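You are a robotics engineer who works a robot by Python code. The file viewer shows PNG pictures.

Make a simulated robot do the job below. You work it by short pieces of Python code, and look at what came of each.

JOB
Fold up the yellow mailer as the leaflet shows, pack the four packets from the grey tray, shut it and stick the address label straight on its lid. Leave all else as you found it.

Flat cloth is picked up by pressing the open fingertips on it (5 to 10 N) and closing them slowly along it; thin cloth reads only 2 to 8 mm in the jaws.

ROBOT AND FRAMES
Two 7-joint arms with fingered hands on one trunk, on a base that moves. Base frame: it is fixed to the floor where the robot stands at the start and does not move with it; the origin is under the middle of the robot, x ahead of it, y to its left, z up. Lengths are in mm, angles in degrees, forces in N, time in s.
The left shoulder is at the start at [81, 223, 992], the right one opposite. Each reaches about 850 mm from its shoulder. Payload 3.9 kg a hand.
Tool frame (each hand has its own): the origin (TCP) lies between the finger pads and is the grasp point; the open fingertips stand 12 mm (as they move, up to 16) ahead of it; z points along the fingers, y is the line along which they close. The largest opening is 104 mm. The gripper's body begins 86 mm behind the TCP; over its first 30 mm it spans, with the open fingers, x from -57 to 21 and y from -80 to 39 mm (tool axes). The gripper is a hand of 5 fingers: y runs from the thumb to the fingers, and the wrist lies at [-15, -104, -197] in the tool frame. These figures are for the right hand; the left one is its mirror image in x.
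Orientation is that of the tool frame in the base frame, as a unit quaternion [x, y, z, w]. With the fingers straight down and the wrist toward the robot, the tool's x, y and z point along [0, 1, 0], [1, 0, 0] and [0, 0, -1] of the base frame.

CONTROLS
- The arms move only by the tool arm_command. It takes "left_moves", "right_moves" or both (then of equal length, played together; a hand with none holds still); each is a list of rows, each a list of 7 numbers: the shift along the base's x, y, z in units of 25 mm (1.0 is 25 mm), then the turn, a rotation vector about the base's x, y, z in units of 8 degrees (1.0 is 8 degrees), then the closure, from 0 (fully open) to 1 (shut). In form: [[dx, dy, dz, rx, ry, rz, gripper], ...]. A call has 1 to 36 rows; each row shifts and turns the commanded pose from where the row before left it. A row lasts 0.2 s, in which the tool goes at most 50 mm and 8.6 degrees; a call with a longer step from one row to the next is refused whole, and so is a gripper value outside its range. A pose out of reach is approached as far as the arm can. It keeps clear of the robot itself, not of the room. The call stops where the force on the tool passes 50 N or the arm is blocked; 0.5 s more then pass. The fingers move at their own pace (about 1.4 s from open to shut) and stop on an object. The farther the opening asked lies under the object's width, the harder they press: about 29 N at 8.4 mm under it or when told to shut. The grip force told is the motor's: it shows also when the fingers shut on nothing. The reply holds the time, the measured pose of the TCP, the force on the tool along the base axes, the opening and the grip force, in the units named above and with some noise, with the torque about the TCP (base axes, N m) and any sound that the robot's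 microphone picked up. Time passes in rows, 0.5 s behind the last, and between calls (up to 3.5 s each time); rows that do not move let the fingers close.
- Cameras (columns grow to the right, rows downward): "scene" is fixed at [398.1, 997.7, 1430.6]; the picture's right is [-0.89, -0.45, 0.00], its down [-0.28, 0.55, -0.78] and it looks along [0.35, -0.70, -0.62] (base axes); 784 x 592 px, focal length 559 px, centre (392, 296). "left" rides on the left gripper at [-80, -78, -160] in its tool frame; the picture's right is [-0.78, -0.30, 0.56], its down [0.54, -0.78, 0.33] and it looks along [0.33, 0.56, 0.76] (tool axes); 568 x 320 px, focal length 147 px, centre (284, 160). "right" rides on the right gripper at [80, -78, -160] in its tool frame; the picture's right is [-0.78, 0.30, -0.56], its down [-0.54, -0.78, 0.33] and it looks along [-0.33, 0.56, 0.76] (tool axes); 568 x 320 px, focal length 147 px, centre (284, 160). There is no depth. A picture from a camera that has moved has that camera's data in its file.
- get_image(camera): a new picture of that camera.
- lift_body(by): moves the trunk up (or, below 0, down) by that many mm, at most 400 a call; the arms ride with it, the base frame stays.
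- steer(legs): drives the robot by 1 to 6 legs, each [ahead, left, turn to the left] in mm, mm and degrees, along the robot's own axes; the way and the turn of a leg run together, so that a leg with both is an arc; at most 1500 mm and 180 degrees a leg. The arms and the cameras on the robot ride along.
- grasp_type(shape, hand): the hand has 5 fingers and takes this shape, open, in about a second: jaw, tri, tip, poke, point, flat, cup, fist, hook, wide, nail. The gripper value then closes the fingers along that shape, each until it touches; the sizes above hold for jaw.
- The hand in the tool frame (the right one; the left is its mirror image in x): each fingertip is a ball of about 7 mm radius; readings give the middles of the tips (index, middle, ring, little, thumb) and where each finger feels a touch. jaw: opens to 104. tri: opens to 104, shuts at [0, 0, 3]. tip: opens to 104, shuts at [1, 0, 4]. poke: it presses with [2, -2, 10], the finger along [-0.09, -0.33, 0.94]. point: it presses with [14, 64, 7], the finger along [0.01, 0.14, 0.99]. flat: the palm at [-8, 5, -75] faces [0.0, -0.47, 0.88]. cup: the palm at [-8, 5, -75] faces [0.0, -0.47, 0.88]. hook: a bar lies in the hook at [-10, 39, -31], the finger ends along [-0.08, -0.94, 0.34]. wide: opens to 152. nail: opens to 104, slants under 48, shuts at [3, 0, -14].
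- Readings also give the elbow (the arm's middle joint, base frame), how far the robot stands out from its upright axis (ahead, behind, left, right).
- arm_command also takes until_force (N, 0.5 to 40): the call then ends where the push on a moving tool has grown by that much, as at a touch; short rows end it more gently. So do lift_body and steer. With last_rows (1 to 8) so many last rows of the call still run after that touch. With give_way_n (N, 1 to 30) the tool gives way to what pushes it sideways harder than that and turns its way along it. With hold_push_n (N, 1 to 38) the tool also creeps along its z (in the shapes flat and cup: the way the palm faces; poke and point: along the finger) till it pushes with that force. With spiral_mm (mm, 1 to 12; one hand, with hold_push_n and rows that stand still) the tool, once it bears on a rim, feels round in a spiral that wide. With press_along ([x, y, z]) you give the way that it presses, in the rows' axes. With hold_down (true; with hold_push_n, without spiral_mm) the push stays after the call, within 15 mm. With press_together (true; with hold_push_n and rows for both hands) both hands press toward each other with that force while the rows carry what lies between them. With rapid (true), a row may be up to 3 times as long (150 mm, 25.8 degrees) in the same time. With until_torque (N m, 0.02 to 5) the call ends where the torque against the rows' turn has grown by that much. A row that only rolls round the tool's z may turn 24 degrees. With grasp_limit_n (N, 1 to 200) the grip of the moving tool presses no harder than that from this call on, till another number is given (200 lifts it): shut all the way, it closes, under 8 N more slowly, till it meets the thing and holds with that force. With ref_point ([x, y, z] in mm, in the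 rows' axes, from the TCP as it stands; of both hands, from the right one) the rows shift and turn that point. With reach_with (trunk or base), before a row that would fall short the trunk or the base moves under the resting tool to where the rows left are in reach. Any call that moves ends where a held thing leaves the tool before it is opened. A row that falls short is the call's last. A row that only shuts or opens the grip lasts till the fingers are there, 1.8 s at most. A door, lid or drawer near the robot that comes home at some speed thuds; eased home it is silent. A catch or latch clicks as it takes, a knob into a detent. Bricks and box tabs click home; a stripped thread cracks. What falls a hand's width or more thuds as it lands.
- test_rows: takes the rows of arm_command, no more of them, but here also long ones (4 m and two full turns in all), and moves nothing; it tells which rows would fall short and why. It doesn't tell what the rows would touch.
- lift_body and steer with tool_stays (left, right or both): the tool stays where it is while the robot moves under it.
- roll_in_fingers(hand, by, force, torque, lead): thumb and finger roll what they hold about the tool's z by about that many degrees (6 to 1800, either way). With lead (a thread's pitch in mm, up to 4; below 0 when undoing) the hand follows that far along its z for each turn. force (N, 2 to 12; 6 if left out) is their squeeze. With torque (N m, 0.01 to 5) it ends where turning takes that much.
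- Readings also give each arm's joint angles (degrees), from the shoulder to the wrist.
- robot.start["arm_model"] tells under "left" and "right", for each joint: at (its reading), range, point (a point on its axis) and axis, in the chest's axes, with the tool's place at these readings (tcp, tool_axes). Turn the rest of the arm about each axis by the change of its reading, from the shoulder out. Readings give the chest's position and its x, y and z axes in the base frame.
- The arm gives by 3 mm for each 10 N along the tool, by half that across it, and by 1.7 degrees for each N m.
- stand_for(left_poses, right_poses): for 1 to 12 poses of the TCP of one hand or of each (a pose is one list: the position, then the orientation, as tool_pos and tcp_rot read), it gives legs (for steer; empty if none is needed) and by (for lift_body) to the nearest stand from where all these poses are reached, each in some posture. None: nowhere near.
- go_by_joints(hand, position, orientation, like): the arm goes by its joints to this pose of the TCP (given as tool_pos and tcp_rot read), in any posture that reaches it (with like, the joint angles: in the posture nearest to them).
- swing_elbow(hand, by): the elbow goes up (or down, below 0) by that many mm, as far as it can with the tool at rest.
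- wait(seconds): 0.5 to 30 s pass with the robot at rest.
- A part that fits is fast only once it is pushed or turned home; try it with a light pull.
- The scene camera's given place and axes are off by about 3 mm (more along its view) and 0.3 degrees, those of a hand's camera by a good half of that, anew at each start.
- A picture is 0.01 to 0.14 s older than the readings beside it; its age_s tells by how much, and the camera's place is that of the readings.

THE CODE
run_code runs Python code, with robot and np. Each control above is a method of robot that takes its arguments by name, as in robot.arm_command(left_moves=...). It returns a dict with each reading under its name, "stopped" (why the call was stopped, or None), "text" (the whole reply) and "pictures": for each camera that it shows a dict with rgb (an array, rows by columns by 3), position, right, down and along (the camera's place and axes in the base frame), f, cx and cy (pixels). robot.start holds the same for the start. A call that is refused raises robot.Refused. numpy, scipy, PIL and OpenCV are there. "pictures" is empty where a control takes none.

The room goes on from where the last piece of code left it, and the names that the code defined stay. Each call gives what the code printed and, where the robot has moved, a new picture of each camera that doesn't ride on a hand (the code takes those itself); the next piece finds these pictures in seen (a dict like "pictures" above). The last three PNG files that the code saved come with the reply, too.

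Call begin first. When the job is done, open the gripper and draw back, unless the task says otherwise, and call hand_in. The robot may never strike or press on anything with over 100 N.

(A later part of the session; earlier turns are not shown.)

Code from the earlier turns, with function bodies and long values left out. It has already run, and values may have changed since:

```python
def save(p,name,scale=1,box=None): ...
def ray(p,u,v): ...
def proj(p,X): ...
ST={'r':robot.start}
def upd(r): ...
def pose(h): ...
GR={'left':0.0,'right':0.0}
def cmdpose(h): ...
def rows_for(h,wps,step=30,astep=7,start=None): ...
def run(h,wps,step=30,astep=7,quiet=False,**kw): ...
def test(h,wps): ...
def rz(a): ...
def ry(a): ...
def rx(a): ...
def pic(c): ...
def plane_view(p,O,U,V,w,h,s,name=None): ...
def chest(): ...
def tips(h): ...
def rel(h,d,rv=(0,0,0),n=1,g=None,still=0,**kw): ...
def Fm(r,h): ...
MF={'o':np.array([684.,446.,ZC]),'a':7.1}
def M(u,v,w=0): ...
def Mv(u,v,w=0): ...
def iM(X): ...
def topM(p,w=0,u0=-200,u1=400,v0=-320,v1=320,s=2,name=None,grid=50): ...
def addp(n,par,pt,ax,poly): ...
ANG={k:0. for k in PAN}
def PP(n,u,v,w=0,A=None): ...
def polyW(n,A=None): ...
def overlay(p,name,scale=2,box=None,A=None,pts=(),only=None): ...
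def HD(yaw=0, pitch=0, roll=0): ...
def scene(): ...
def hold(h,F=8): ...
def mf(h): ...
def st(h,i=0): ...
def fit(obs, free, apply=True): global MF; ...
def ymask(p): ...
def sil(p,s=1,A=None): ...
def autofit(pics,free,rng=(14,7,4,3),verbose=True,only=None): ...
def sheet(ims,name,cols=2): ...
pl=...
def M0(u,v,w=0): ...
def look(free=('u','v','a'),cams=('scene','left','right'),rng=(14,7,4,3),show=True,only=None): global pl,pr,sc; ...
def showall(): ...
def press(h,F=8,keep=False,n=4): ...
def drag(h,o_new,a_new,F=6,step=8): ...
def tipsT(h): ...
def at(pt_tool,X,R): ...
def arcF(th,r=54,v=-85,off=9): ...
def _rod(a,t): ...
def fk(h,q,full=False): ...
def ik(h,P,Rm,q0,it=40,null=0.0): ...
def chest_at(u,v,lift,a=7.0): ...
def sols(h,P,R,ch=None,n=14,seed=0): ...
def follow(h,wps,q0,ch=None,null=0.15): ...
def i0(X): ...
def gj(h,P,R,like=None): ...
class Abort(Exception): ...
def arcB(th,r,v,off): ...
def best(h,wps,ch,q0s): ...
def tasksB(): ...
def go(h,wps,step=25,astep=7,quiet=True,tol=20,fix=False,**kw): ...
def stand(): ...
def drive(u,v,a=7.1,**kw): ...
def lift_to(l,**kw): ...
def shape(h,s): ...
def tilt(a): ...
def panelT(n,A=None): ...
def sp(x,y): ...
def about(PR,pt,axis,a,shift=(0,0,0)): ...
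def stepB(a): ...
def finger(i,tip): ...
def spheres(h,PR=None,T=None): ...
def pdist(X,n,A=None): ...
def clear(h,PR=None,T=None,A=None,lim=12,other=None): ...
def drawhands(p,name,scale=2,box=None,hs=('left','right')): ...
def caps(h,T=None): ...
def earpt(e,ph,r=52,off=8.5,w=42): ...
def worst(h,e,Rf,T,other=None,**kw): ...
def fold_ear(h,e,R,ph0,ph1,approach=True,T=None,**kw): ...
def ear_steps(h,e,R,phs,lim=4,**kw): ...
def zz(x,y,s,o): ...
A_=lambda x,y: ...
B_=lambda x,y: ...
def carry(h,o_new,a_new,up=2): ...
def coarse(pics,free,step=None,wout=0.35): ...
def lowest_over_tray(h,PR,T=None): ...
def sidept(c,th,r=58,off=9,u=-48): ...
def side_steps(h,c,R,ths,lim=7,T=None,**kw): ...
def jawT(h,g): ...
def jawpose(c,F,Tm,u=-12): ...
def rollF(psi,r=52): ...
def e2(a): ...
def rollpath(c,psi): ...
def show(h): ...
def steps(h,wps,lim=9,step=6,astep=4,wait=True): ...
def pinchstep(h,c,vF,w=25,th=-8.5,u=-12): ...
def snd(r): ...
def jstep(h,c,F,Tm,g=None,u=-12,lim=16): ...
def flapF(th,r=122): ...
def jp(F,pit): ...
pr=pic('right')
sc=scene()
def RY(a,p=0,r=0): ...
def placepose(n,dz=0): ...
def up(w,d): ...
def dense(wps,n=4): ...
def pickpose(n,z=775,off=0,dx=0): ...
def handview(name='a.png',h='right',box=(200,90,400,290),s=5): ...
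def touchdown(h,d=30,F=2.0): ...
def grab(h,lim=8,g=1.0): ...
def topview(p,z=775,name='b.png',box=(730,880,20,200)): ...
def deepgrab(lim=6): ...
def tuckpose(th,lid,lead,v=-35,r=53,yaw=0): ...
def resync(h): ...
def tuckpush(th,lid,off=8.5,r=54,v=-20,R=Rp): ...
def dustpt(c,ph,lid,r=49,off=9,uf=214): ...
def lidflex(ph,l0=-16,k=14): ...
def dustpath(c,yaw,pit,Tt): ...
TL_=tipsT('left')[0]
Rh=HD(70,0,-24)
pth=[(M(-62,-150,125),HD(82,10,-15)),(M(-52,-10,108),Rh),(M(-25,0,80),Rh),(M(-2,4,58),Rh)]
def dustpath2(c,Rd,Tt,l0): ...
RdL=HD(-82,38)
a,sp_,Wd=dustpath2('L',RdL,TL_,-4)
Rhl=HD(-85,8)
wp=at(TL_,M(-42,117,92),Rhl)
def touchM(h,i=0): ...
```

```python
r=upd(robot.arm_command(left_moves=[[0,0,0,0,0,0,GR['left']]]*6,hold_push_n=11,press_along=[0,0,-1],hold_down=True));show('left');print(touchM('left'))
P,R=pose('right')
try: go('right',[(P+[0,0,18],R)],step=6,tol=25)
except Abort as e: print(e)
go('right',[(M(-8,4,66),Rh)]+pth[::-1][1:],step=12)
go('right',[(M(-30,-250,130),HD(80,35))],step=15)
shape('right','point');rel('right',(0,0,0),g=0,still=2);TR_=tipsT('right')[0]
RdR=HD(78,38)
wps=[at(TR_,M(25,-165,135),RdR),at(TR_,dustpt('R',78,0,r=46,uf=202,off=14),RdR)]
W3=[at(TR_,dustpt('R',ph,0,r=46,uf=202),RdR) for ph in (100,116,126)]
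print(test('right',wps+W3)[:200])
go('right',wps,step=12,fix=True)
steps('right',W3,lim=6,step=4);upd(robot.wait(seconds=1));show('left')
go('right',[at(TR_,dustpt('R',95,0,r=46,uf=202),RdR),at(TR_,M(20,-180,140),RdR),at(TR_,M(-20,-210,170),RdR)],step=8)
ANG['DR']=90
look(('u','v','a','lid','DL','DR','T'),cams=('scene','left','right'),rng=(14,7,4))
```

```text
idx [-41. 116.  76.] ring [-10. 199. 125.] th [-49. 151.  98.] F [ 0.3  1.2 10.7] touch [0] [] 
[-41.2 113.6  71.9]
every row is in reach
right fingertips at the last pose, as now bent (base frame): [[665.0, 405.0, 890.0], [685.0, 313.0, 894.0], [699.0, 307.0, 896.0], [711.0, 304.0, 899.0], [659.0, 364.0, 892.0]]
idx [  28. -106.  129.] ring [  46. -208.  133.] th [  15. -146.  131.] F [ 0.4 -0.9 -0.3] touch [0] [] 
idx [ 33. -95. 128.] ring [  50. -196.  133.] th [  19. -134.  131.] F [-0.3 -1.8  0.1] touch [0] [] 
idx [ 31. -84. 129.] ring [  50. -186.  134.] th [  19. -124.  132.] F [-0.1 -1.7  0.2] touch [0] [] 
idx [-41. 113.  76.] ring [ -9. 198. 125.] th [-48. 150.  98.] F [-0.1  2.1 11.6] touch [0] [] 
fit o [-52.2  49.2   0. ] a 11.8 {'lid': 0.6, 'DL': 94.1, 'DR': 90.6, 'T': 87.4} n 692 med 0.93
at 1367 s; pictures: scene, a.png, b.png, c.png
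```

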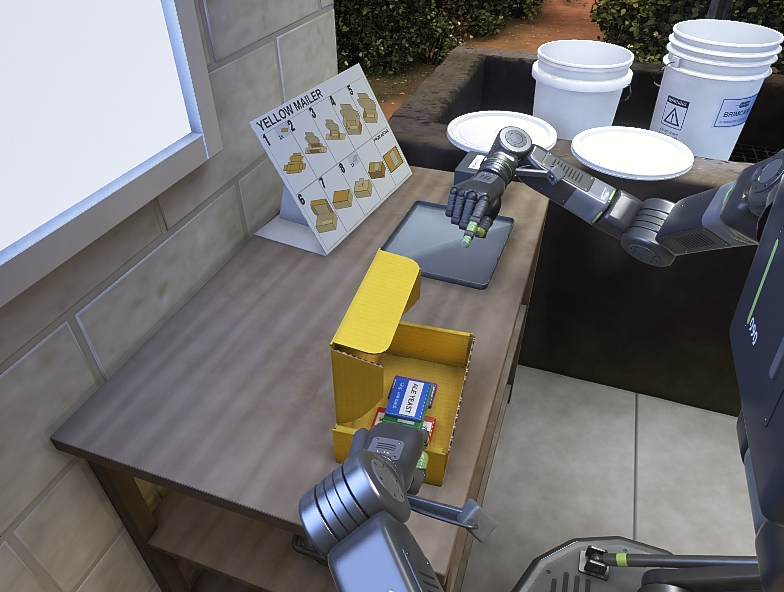

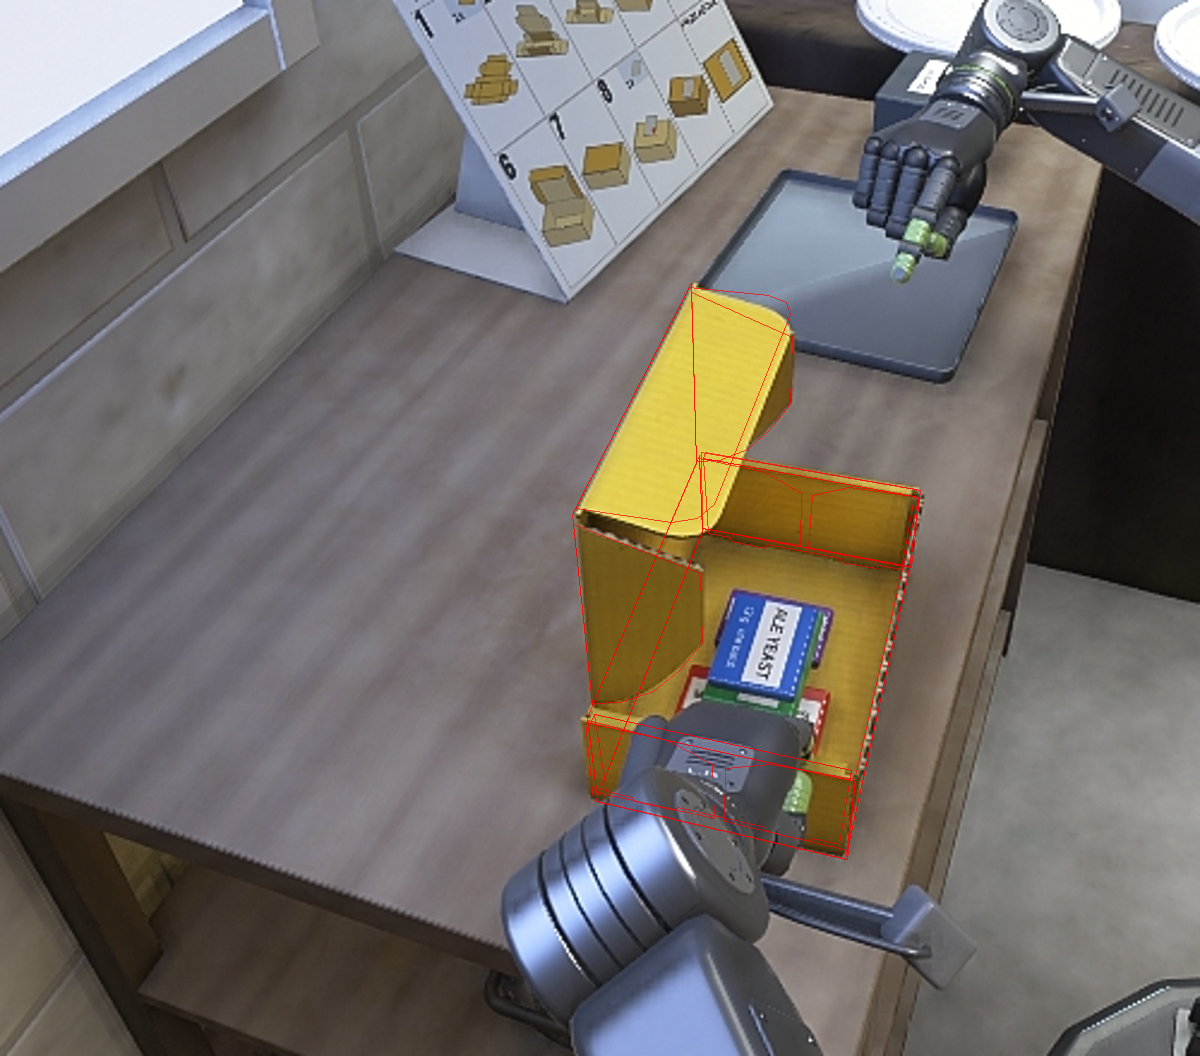

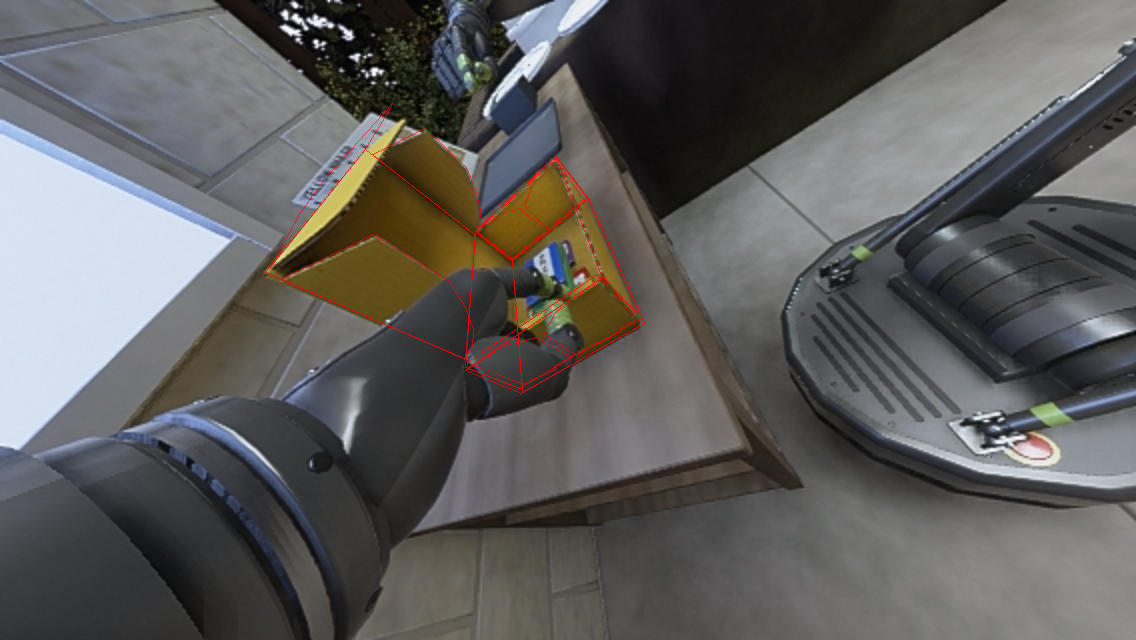

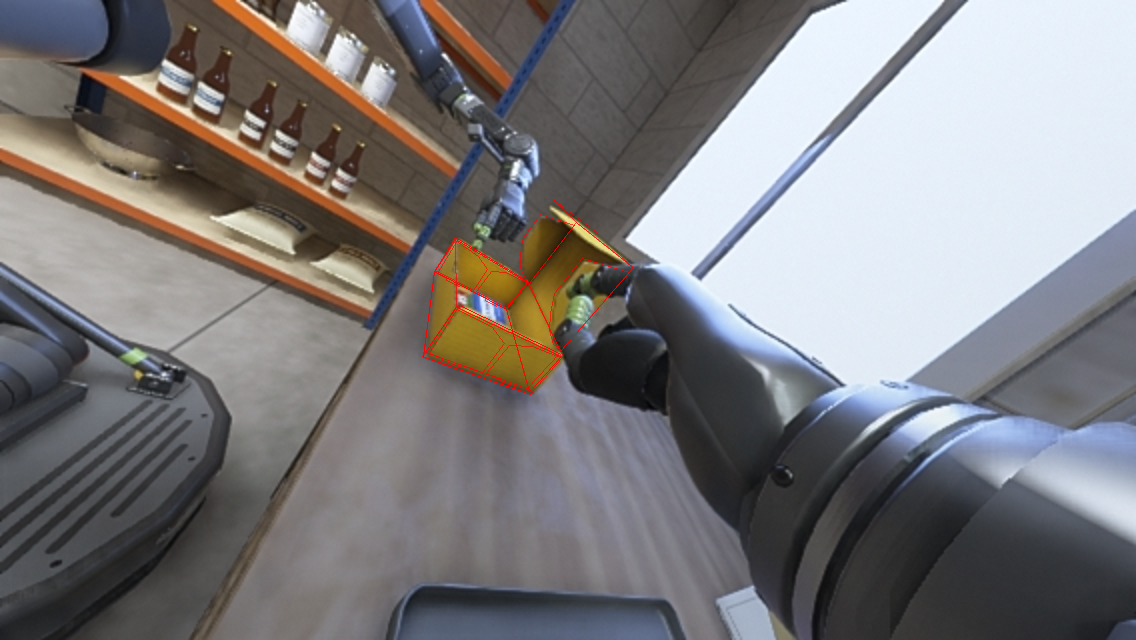

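```python
ANG['T']=100
P,R=pose('left')
try: go('left',[(P+[0,0,35],R)],step=8,tol=25)
except Abort as e: print(e)
go('left',[(pose('left')[0]+Mv(0,60,30),R)],step=15)
drive(-610,60,a=9);lift_to(170)
go('right',[(M(-40,-220,290),HD(40,10))],step=20)
shape('right','tip');rel('right',(0,0,0),g=0.1,still=3);TI=tipsT('right')[0];print(tipsT('right').round())
look(('u','v','a','lid'),cams=('scene','left','right'))
def lidpose(f,x=128,off=9,v=30,pit=0,yaw=0): return at(TI,PP('lid',146+x,v,-off,{**ANG,'lid':f}),HD(yaw,pit))
hl=at(TL_,M(-25,117,76),Rhl);oth=spheres('left',hl)
fs=(0,15,30,45,55,62,75,90);ps=(0,0,5,15,25,30,25,15)
Wl=[lidpose(f,pit=p_) for f,p_ in zip(fs,ps)]
for f,w in zip(fs,Wl): print(f,iM(w[0]).round(),clear('right',w,A={'lid':f},other=oth,lim=15))
print(test('right',[up(lidpose(0,off=18),45)]+Wl)[:200],test('left',[hl])[:40])
```

```text
stand (array([-615.7,   58.1]), 9.5, [-226.0, 165.0]) None
lift [-295.0, 96.0] None
[[  1.  50.   5.]
 [ -9.  -3. -47.]
 [-25.  -7. -56.]
 [-37.  -8. -62.]
 [ -0. -55.   3.]]
fit o [-51.5  47.7   0. ] a 11.3 {'lid': 0.8} n 704 med 0.60
0 [ 36.  29. 205.] {'lid:t0': -2, 'lid:f0': -1, 'T:f0': -1, 'T:t0': 0, 'T:f1': 12, 'T:t1': 13, 'lid:f1': 14, 'hands:t4/f0': 115}
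15 [  3.  29. 203.] {'lid:t0': -1, 'lid:f0': 4, 'T:t0': 4, 'T:f0': 4, 'hands:t4/f0': 117}
30 [-29.  29. 189.] {'lid:t0': -1, 'lid:f0': 7, 'T:t0': 7, 'T:f0': 8, 'hands:t0/f0': 114}
45 [-57.  29. 162.] {'lid:t0': -1, 'lid:f0': 8, 'T:t0': 8, 'T:f0': 10, 'hands:t0/f0': 99}
55 [-71.  29. 138.] {'lid:t0': -1, 'lid:f0': 8, 'T:t0': 8, 'T:f0': 10, 'hands:t0/f0': 92}
62 [-78.  29. 121.] {'lid:t0': -1, 'T:t0': 8, 'lid:f0': 9, 'T:f0': 10, 'hands:t0/f0': 87}
75 [-93.  29.  99.] {'lid:t0': -1, 'T:t0': 11, 'lid:f0': 14, 'hands:t0/f0': 81}
90 [-102.   29.   75.] {'lid:t0': -1, 'T:t0': 12, 'hands:t0/t0': 77}
every row is in reach
right fingertips at the last pose, as now bent (base frame): [[572.0, 506.0, 846.0], [510.0, 485.0, 882.0], [508.0, 468.0, 889.0], [507.0, 456.0, 896.0], [472.0, 486.0, 821.0]] every row is in reach
left fingertips at
at 1379 s; pictures: scene, a.png, b.png, c.png
```

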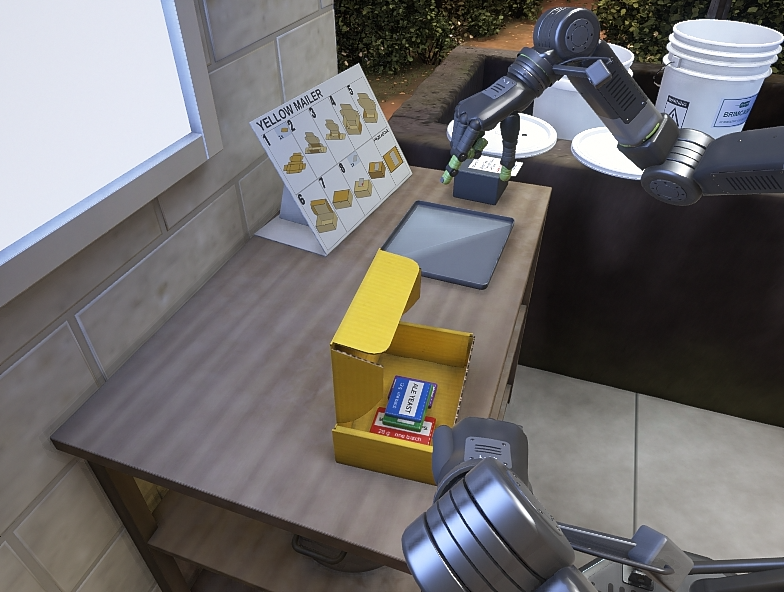

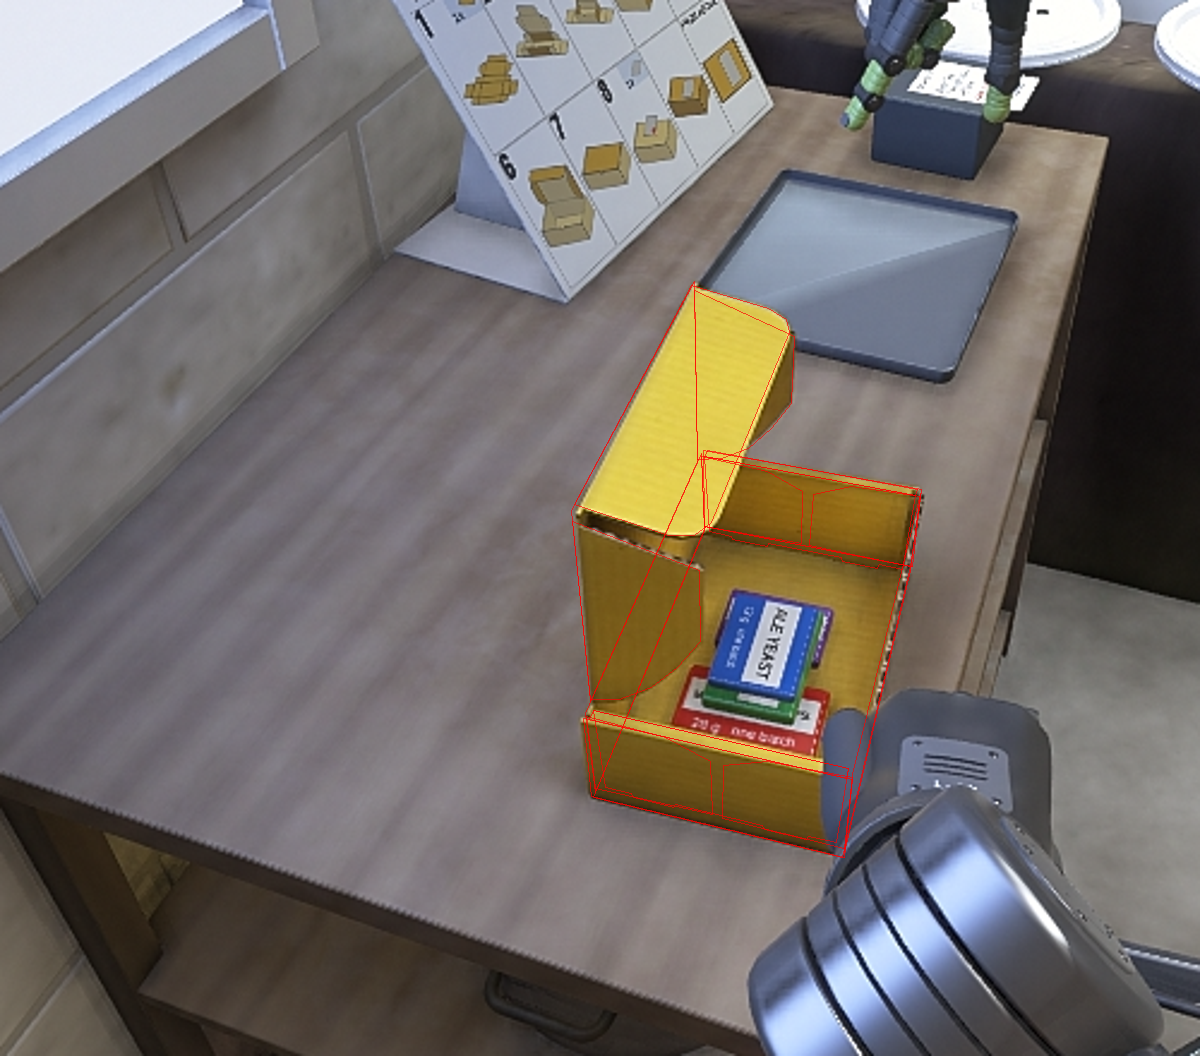

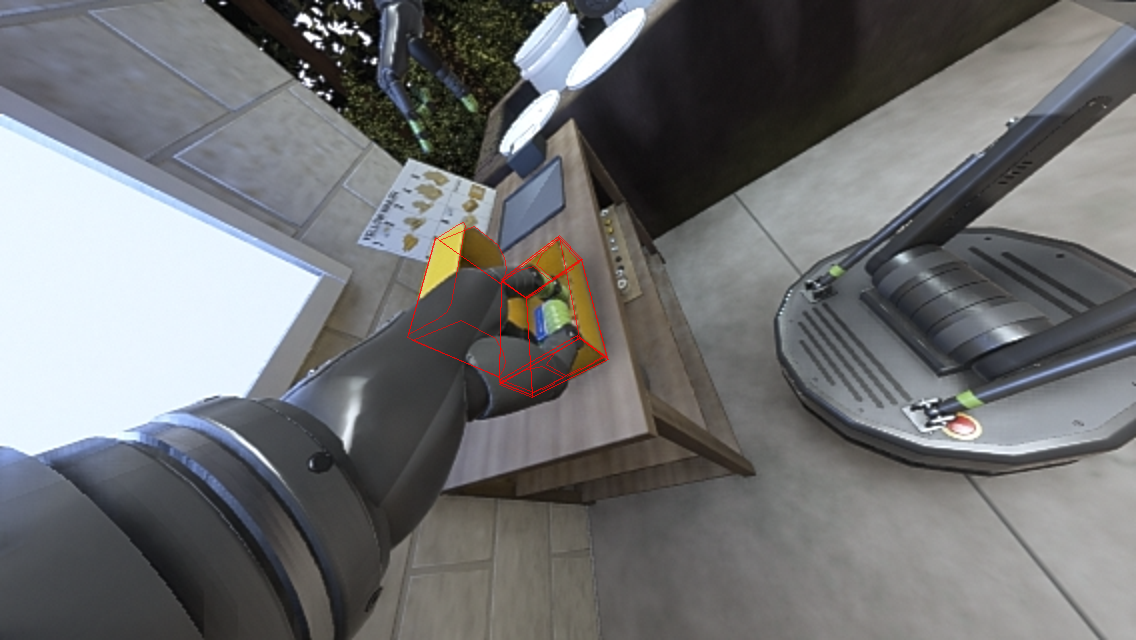

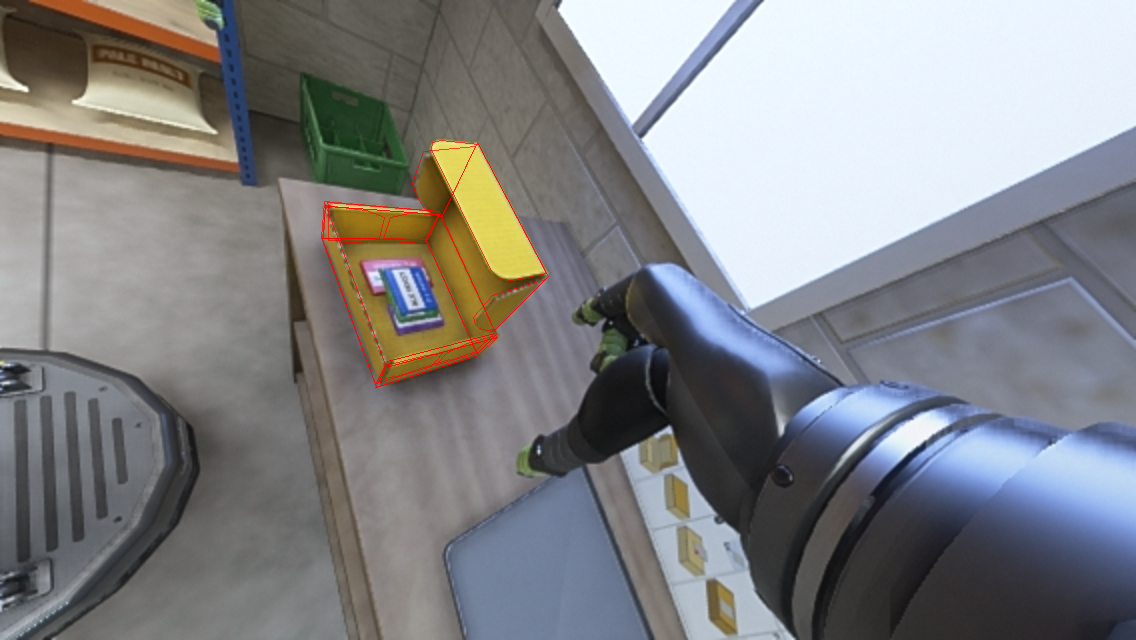

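```python
wp=at(TL_,M(-25,116.5,92),Rhl)
go('left',[up(wp,40),wp],step=15,fix=True);show('left')
run('left',[(pose('left')[0]+[0,0,-22],None)],step=3,until_force=2.0,quiet=True)
r=upd(robot.arm_command(left_moves=[[0,0,0,0,0,0,GR['left']]]*12,hold_push_n=14,press_along=[0,0,-1],hold_down=True));show('left');print(touchM('left'))
w_=lidpose(0,off=19,v=40,pit=-5)
go('right',[up(w_,50),w_],step=15,fix=True);show('right')
steps('right',[lidpose(f,pit=p_,v=40) for f,p_ in ((3,-5),(15,-3),(25,2),(35,8),(45,15),(54,24))],lim=6,step=5,astep=3)
ANG['lid']=54
look(('lid',),cams=('scene','left','right'));show('left')
```

```text
idx [-26. 117.  90.] ring [  9. 197. 141.] th [-32. 151. 112.] F [-0.3  1.   0.7] touch [] [] 
idx [-25. 114.  75.] ring [  9. 197. 125.] th [-31. 151.  98.] F [ 0.1  2.5 11.5] touch [0] [] 
[-25.7 113.9  72.3]
idx [ 98.  39. 200.] ring [ 46.  13. 265.] th [ -7.  37. 211.] F [0.1 0.1 0.4] touch [] [] 
idx [ 83.  41. 201.] ring [ 27.  16. 266.] th [-27.  40. 212.] F [ 0.2 -0.2  0.2] touch [] [] 
idx [ 54.  37. 199.] ring [ -1.  13. 262.] th [-52.  37. 206.] F [ 1.  -0.3 -0.2] touch [0] [] 
idx [ 30.  40. 192.] ring [-29.  16. 250.] th [-75.  40. 189.] F [ 1.3 -1.1  0.7] touch [0] [] 
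idx [  9.  38. 181.] ring [-54.  13. 234.] th [-94.  37. 169.] F [2.  0.5 1.1] touch [0] [] 
idx [ -9.  40. 171.] ring [-78.  16. 215.] th [-109.   41.  146.] F [ 2.5 -0.7  0.9] touch [0] [] 
idx [-23.  36. 156.] ring [-100.   12.  187.] th [-120.   36.  114.] F [0.7 1.1 1. ] touch [0] [] 
fit o [-51.5  47.7   0. ] a 11.3 {'lid': 51.4} n 558 med 0.90
idx [-25. 115.  76.] ring [  9. 199. 124.] th [-31. 152.  97.] F [-0.1  0.6 14.2] touch [0] []
at 1406 s; pictures: scene, a.png, b.png, c.png
```

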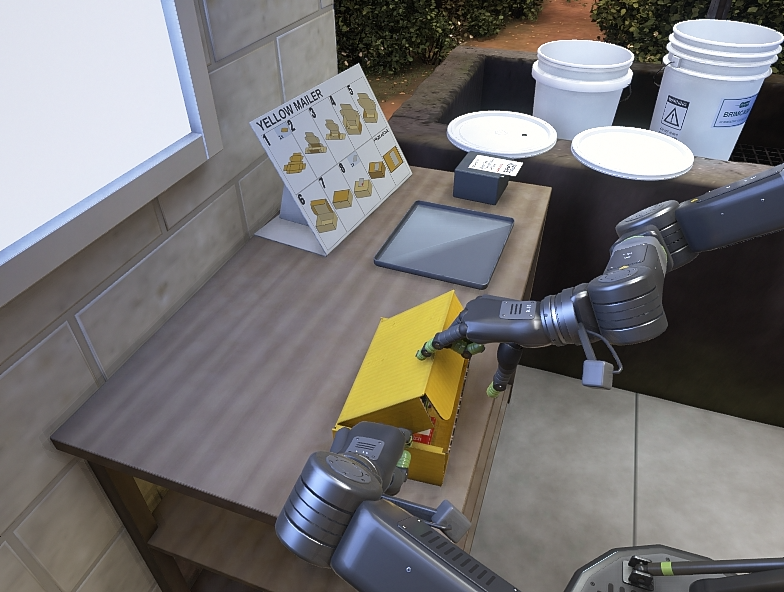

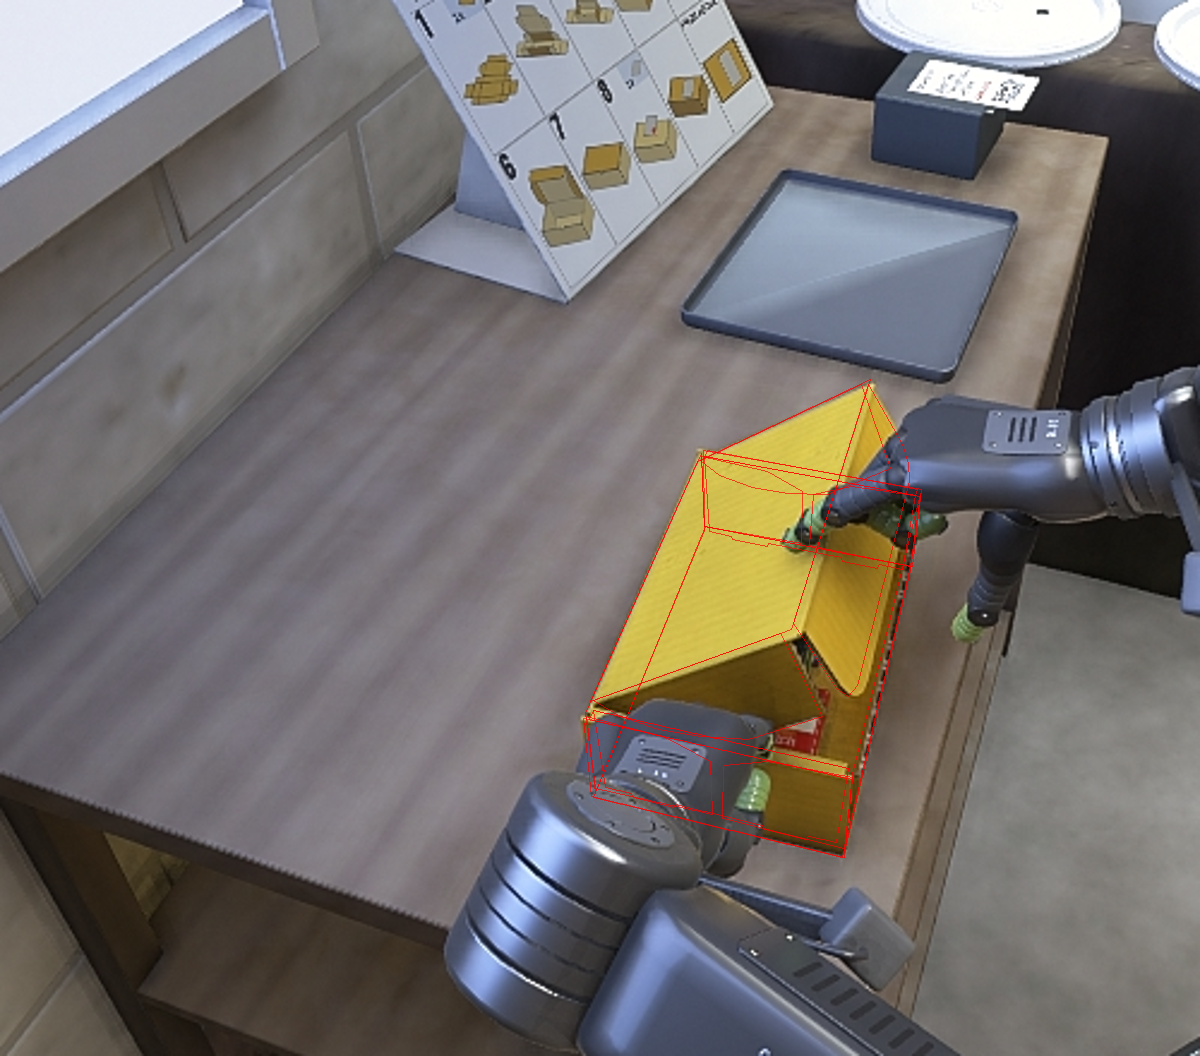

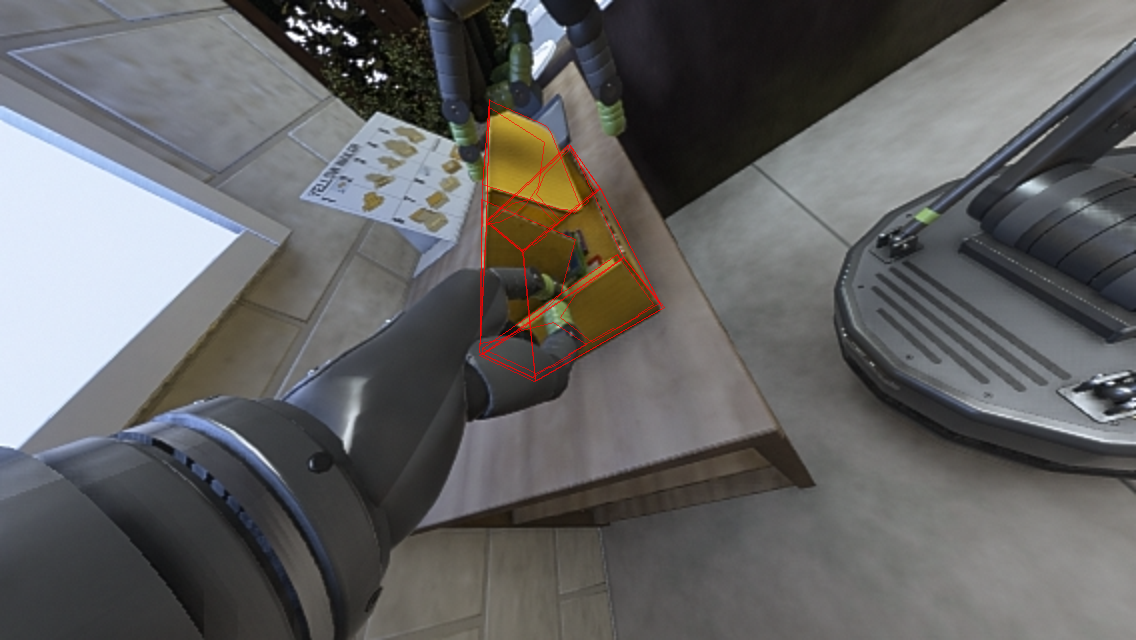

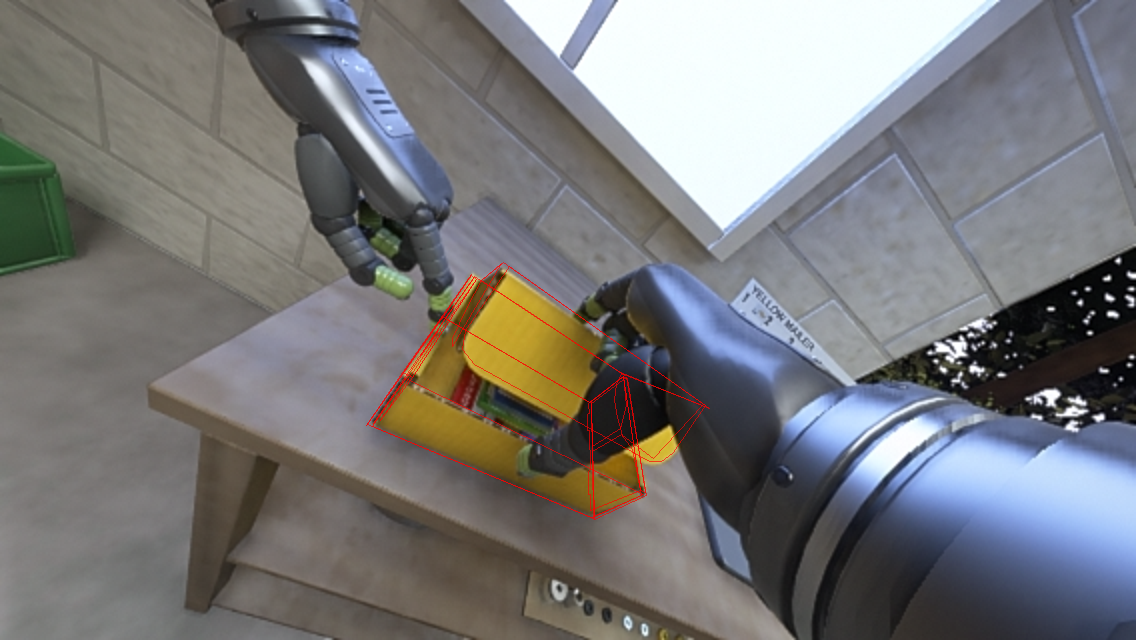

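```python
upd(robot.wait(seconds=0.5));show('left');show('right')
steps('right',[lidpose(f,pit=p_,v=40) for f,p_ in ((59,28),(63,30))],lim=5,step=3,astep=2)
ANG['lid']=61
look(('lid','T'),cams=('scene','left','right'),show=False)
print('tuck tip',iM(PP('T',357,0)).round(1))
save(sc,'a.png',6,(340,290,520,490));save(pl,'b.png',6,(220,40,360,200));save(pr,'c.png',5,(170,110,370,280))
```

```text
idx [-25. 115.  76.] ring [  9. 199. 124.] th [-31. 152.  97.] F [ 0.4  0.8 14.1] touch [0] [] 
idx [-24.  37. 155.] ring [-100.   12.  187.] th [-120.   36.  114.] F [0.8 0.9 1. ] touch [0] [] 
idx [-31.  40. 146.] ring [-108.   15.  174.] th [-123.   39.   99.] F [ 1.2 -0.9  1. ] touch [0] [] 
idx [-35.  39. 140.] ring [-113.   14.  164.] th [-125.   39.   89.] F [0.8 0.8 0.7] touch [0] [] 
fit o [-51.5  47.7   0. ] a 11.3 {'lid': 61.4, 'T': 95.3} n 505 med 0.95
tuck tip [-77.9   0.   83.4]
at 1411 s; pictures: scene, a.png, b.png, c.png
```

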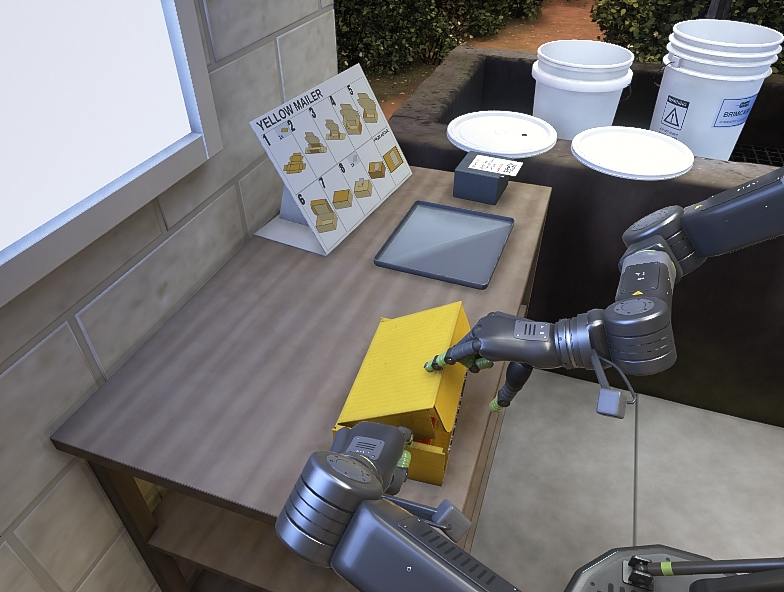

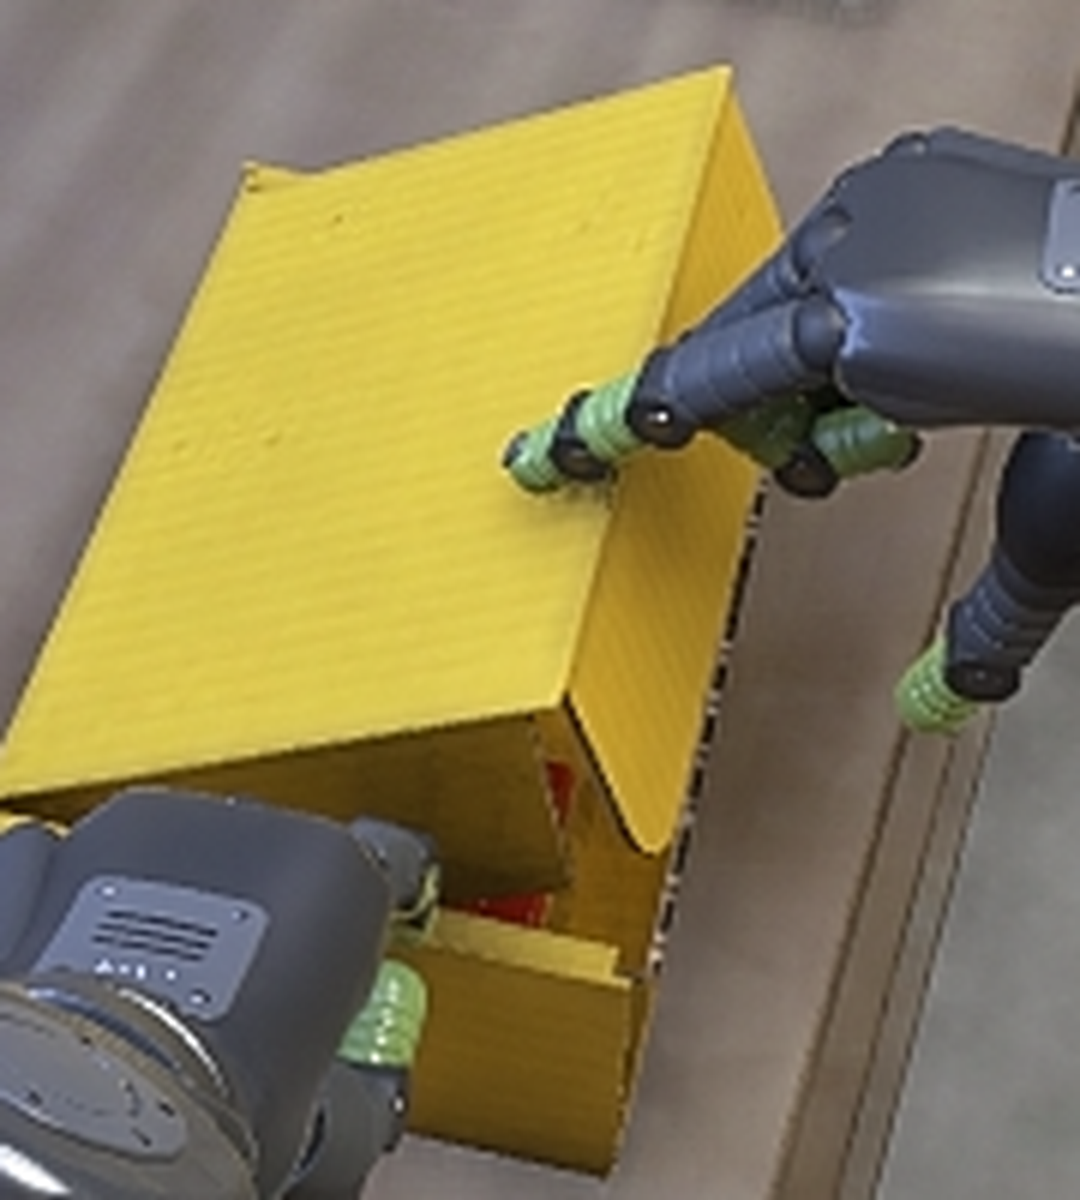

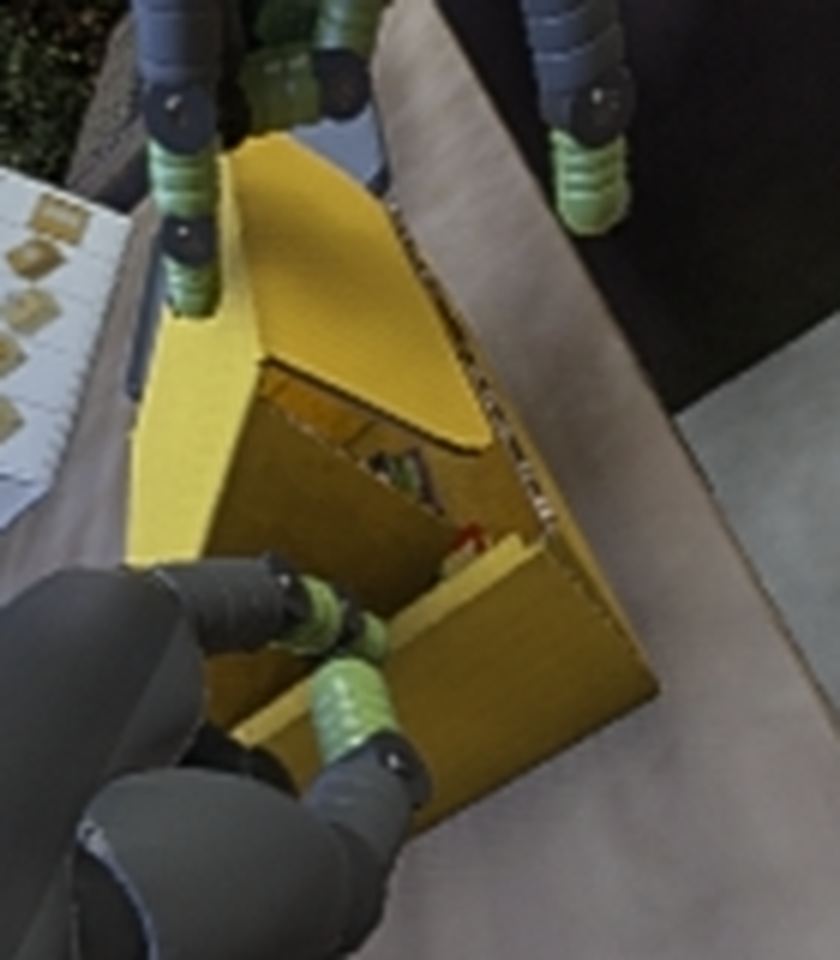

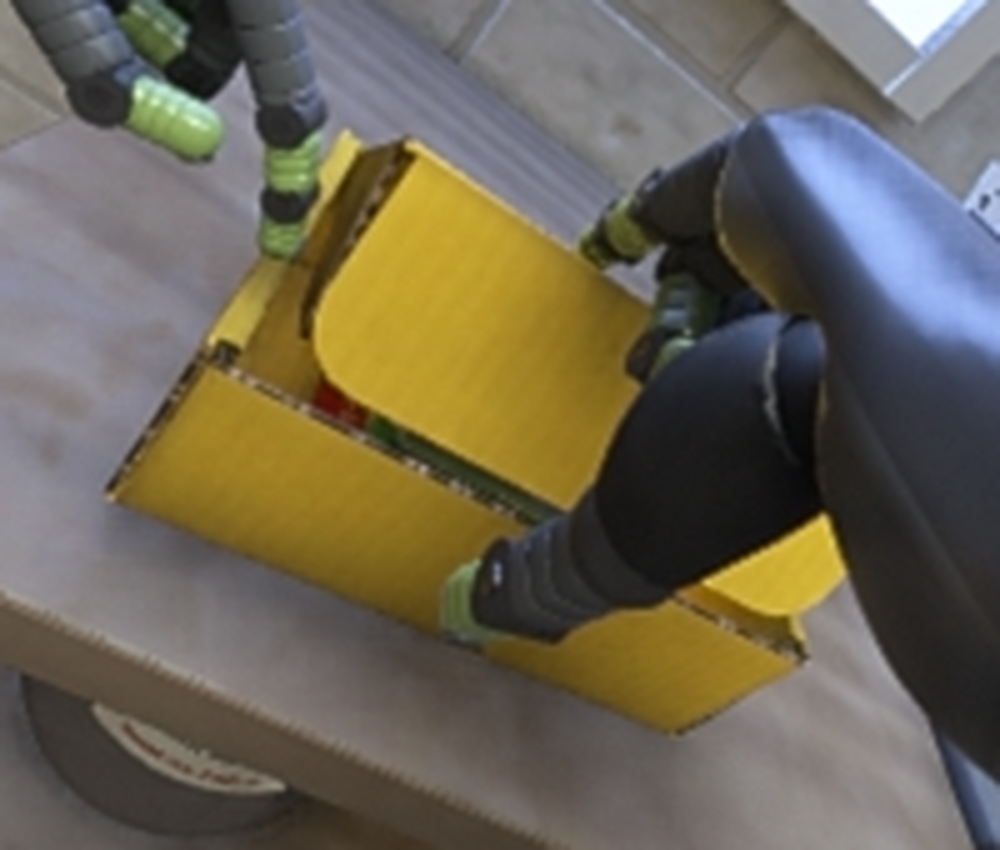

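```python
def lineuw(obs):
    A=[];b=[]
    for p,x,y in obs:
        o,d=ray(p,x,y);o=iM(o);d=rz(-MF['a']).apply(d);n=np.array([d[2],-d[0]]);n/=np.linalg.norm(n);A.append(n);b.append(n@o[[0,2]])
    A=np.array(A);b=np.array(b);s=np.linalg.lstsq(A,b,rcond=None)[0];return s.round(1),(A@s-b).round(1)
f1=lambda x,y:(sc,340+x/6,290+y/6);f2=lambda x,y:(pl,220+x/6,40+y/6);f3=lambda x,y:(pr,170+x/5,110+y/5)
print('tip',lineuw([f1(697,745),f2(468,365),f3(450,448)]))
print('wall',lineuw([f1(703,750),f2(490,390),f3(420,462)]))
print('hinge',lineuw([f1(590,600),f2(250,290),f3(500,195)]))
print(iM(sc['position']),iM(pl['position']),iM(pr['position']))
```

```text
tip (array([-77. ,  83.6]), array([-0.6,  0.7, -0.1]))
wall (array([-77.9,  74.7]), array([-0.6,  0.7, -0.1]))
hinge (array([-54.2, 146.3]), array([-0.3,  0.6, -0.3]))
[-125.   548.9  668.6] [-99.4 278.  209. ] [-227.3  118.5  220.9]
at 1411 s; pictures: none, as the robot has not moved
```

```python
def cage(I,Th,v=40):
    I=np.array(I,float);Th=np.array(Th,float);d=I-Th;D=np.linalg.norm(d);pit=np.degrees(np.arctan2(d[1],d[0]))
    R=HD(0,pit);m=(I+Th)/2
    g=float(np.interp(D,[15,44,76,89,105,116],[1,0.72,0.42,0.3,0.1,0]))
    return (M(m[0],v,m[1])-R.apply([0,-1,3.8]),R,g)
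def multi(h,wps,**kw):
    rows=[];p,R=pose(h)
    for P2,R2,g in wps:
        rows.append([float(x) for x in [*((P2-p)/25),*((R2*R.inv()).as_rotvec(degrees=True)/8),g]]);p,R=P2,R2
    GR[h]=g;r=upd(robot.arm_command(**{h+'_moves':rows},**kw));print(r['stopped'],snd(r));return r
I0=np.array([-30,147.]);
steps('right',[at(TI,M(I0[0],40,I0[1]),HD(0,31))],lim=5,step=3)
T0=iM(tips('right')[4])[[0,2]];T1=np.array([-80,112.])
multi('right',[cage(I0,T0+(T1-T0)*f) for f in np.linspace(0,1,12)[1:]]);upd(robot.wait(seconds=0.5));show('right')
look(None);save(sc,'a.png',6,(340,290,520,490));save(pl,'b.png',6,(220,40,360,200));save(pr,'c.png',5,(170,110,370,280))
```

```text
idx [-27.  38. 151.] ring [-111.   13.  169.] th [-122.   37.   94.] F [ 0.4 -0.5  0.9] touch [0] [] 
None []
idx [-27.  42. 144.] ring [-91.  17. 173.] th [-79.  41. 110.] F [ 0.7 -0.6  0.2] touch [0] []
at 1417 s; pictures: scene, a.png, b.png, c.png
```

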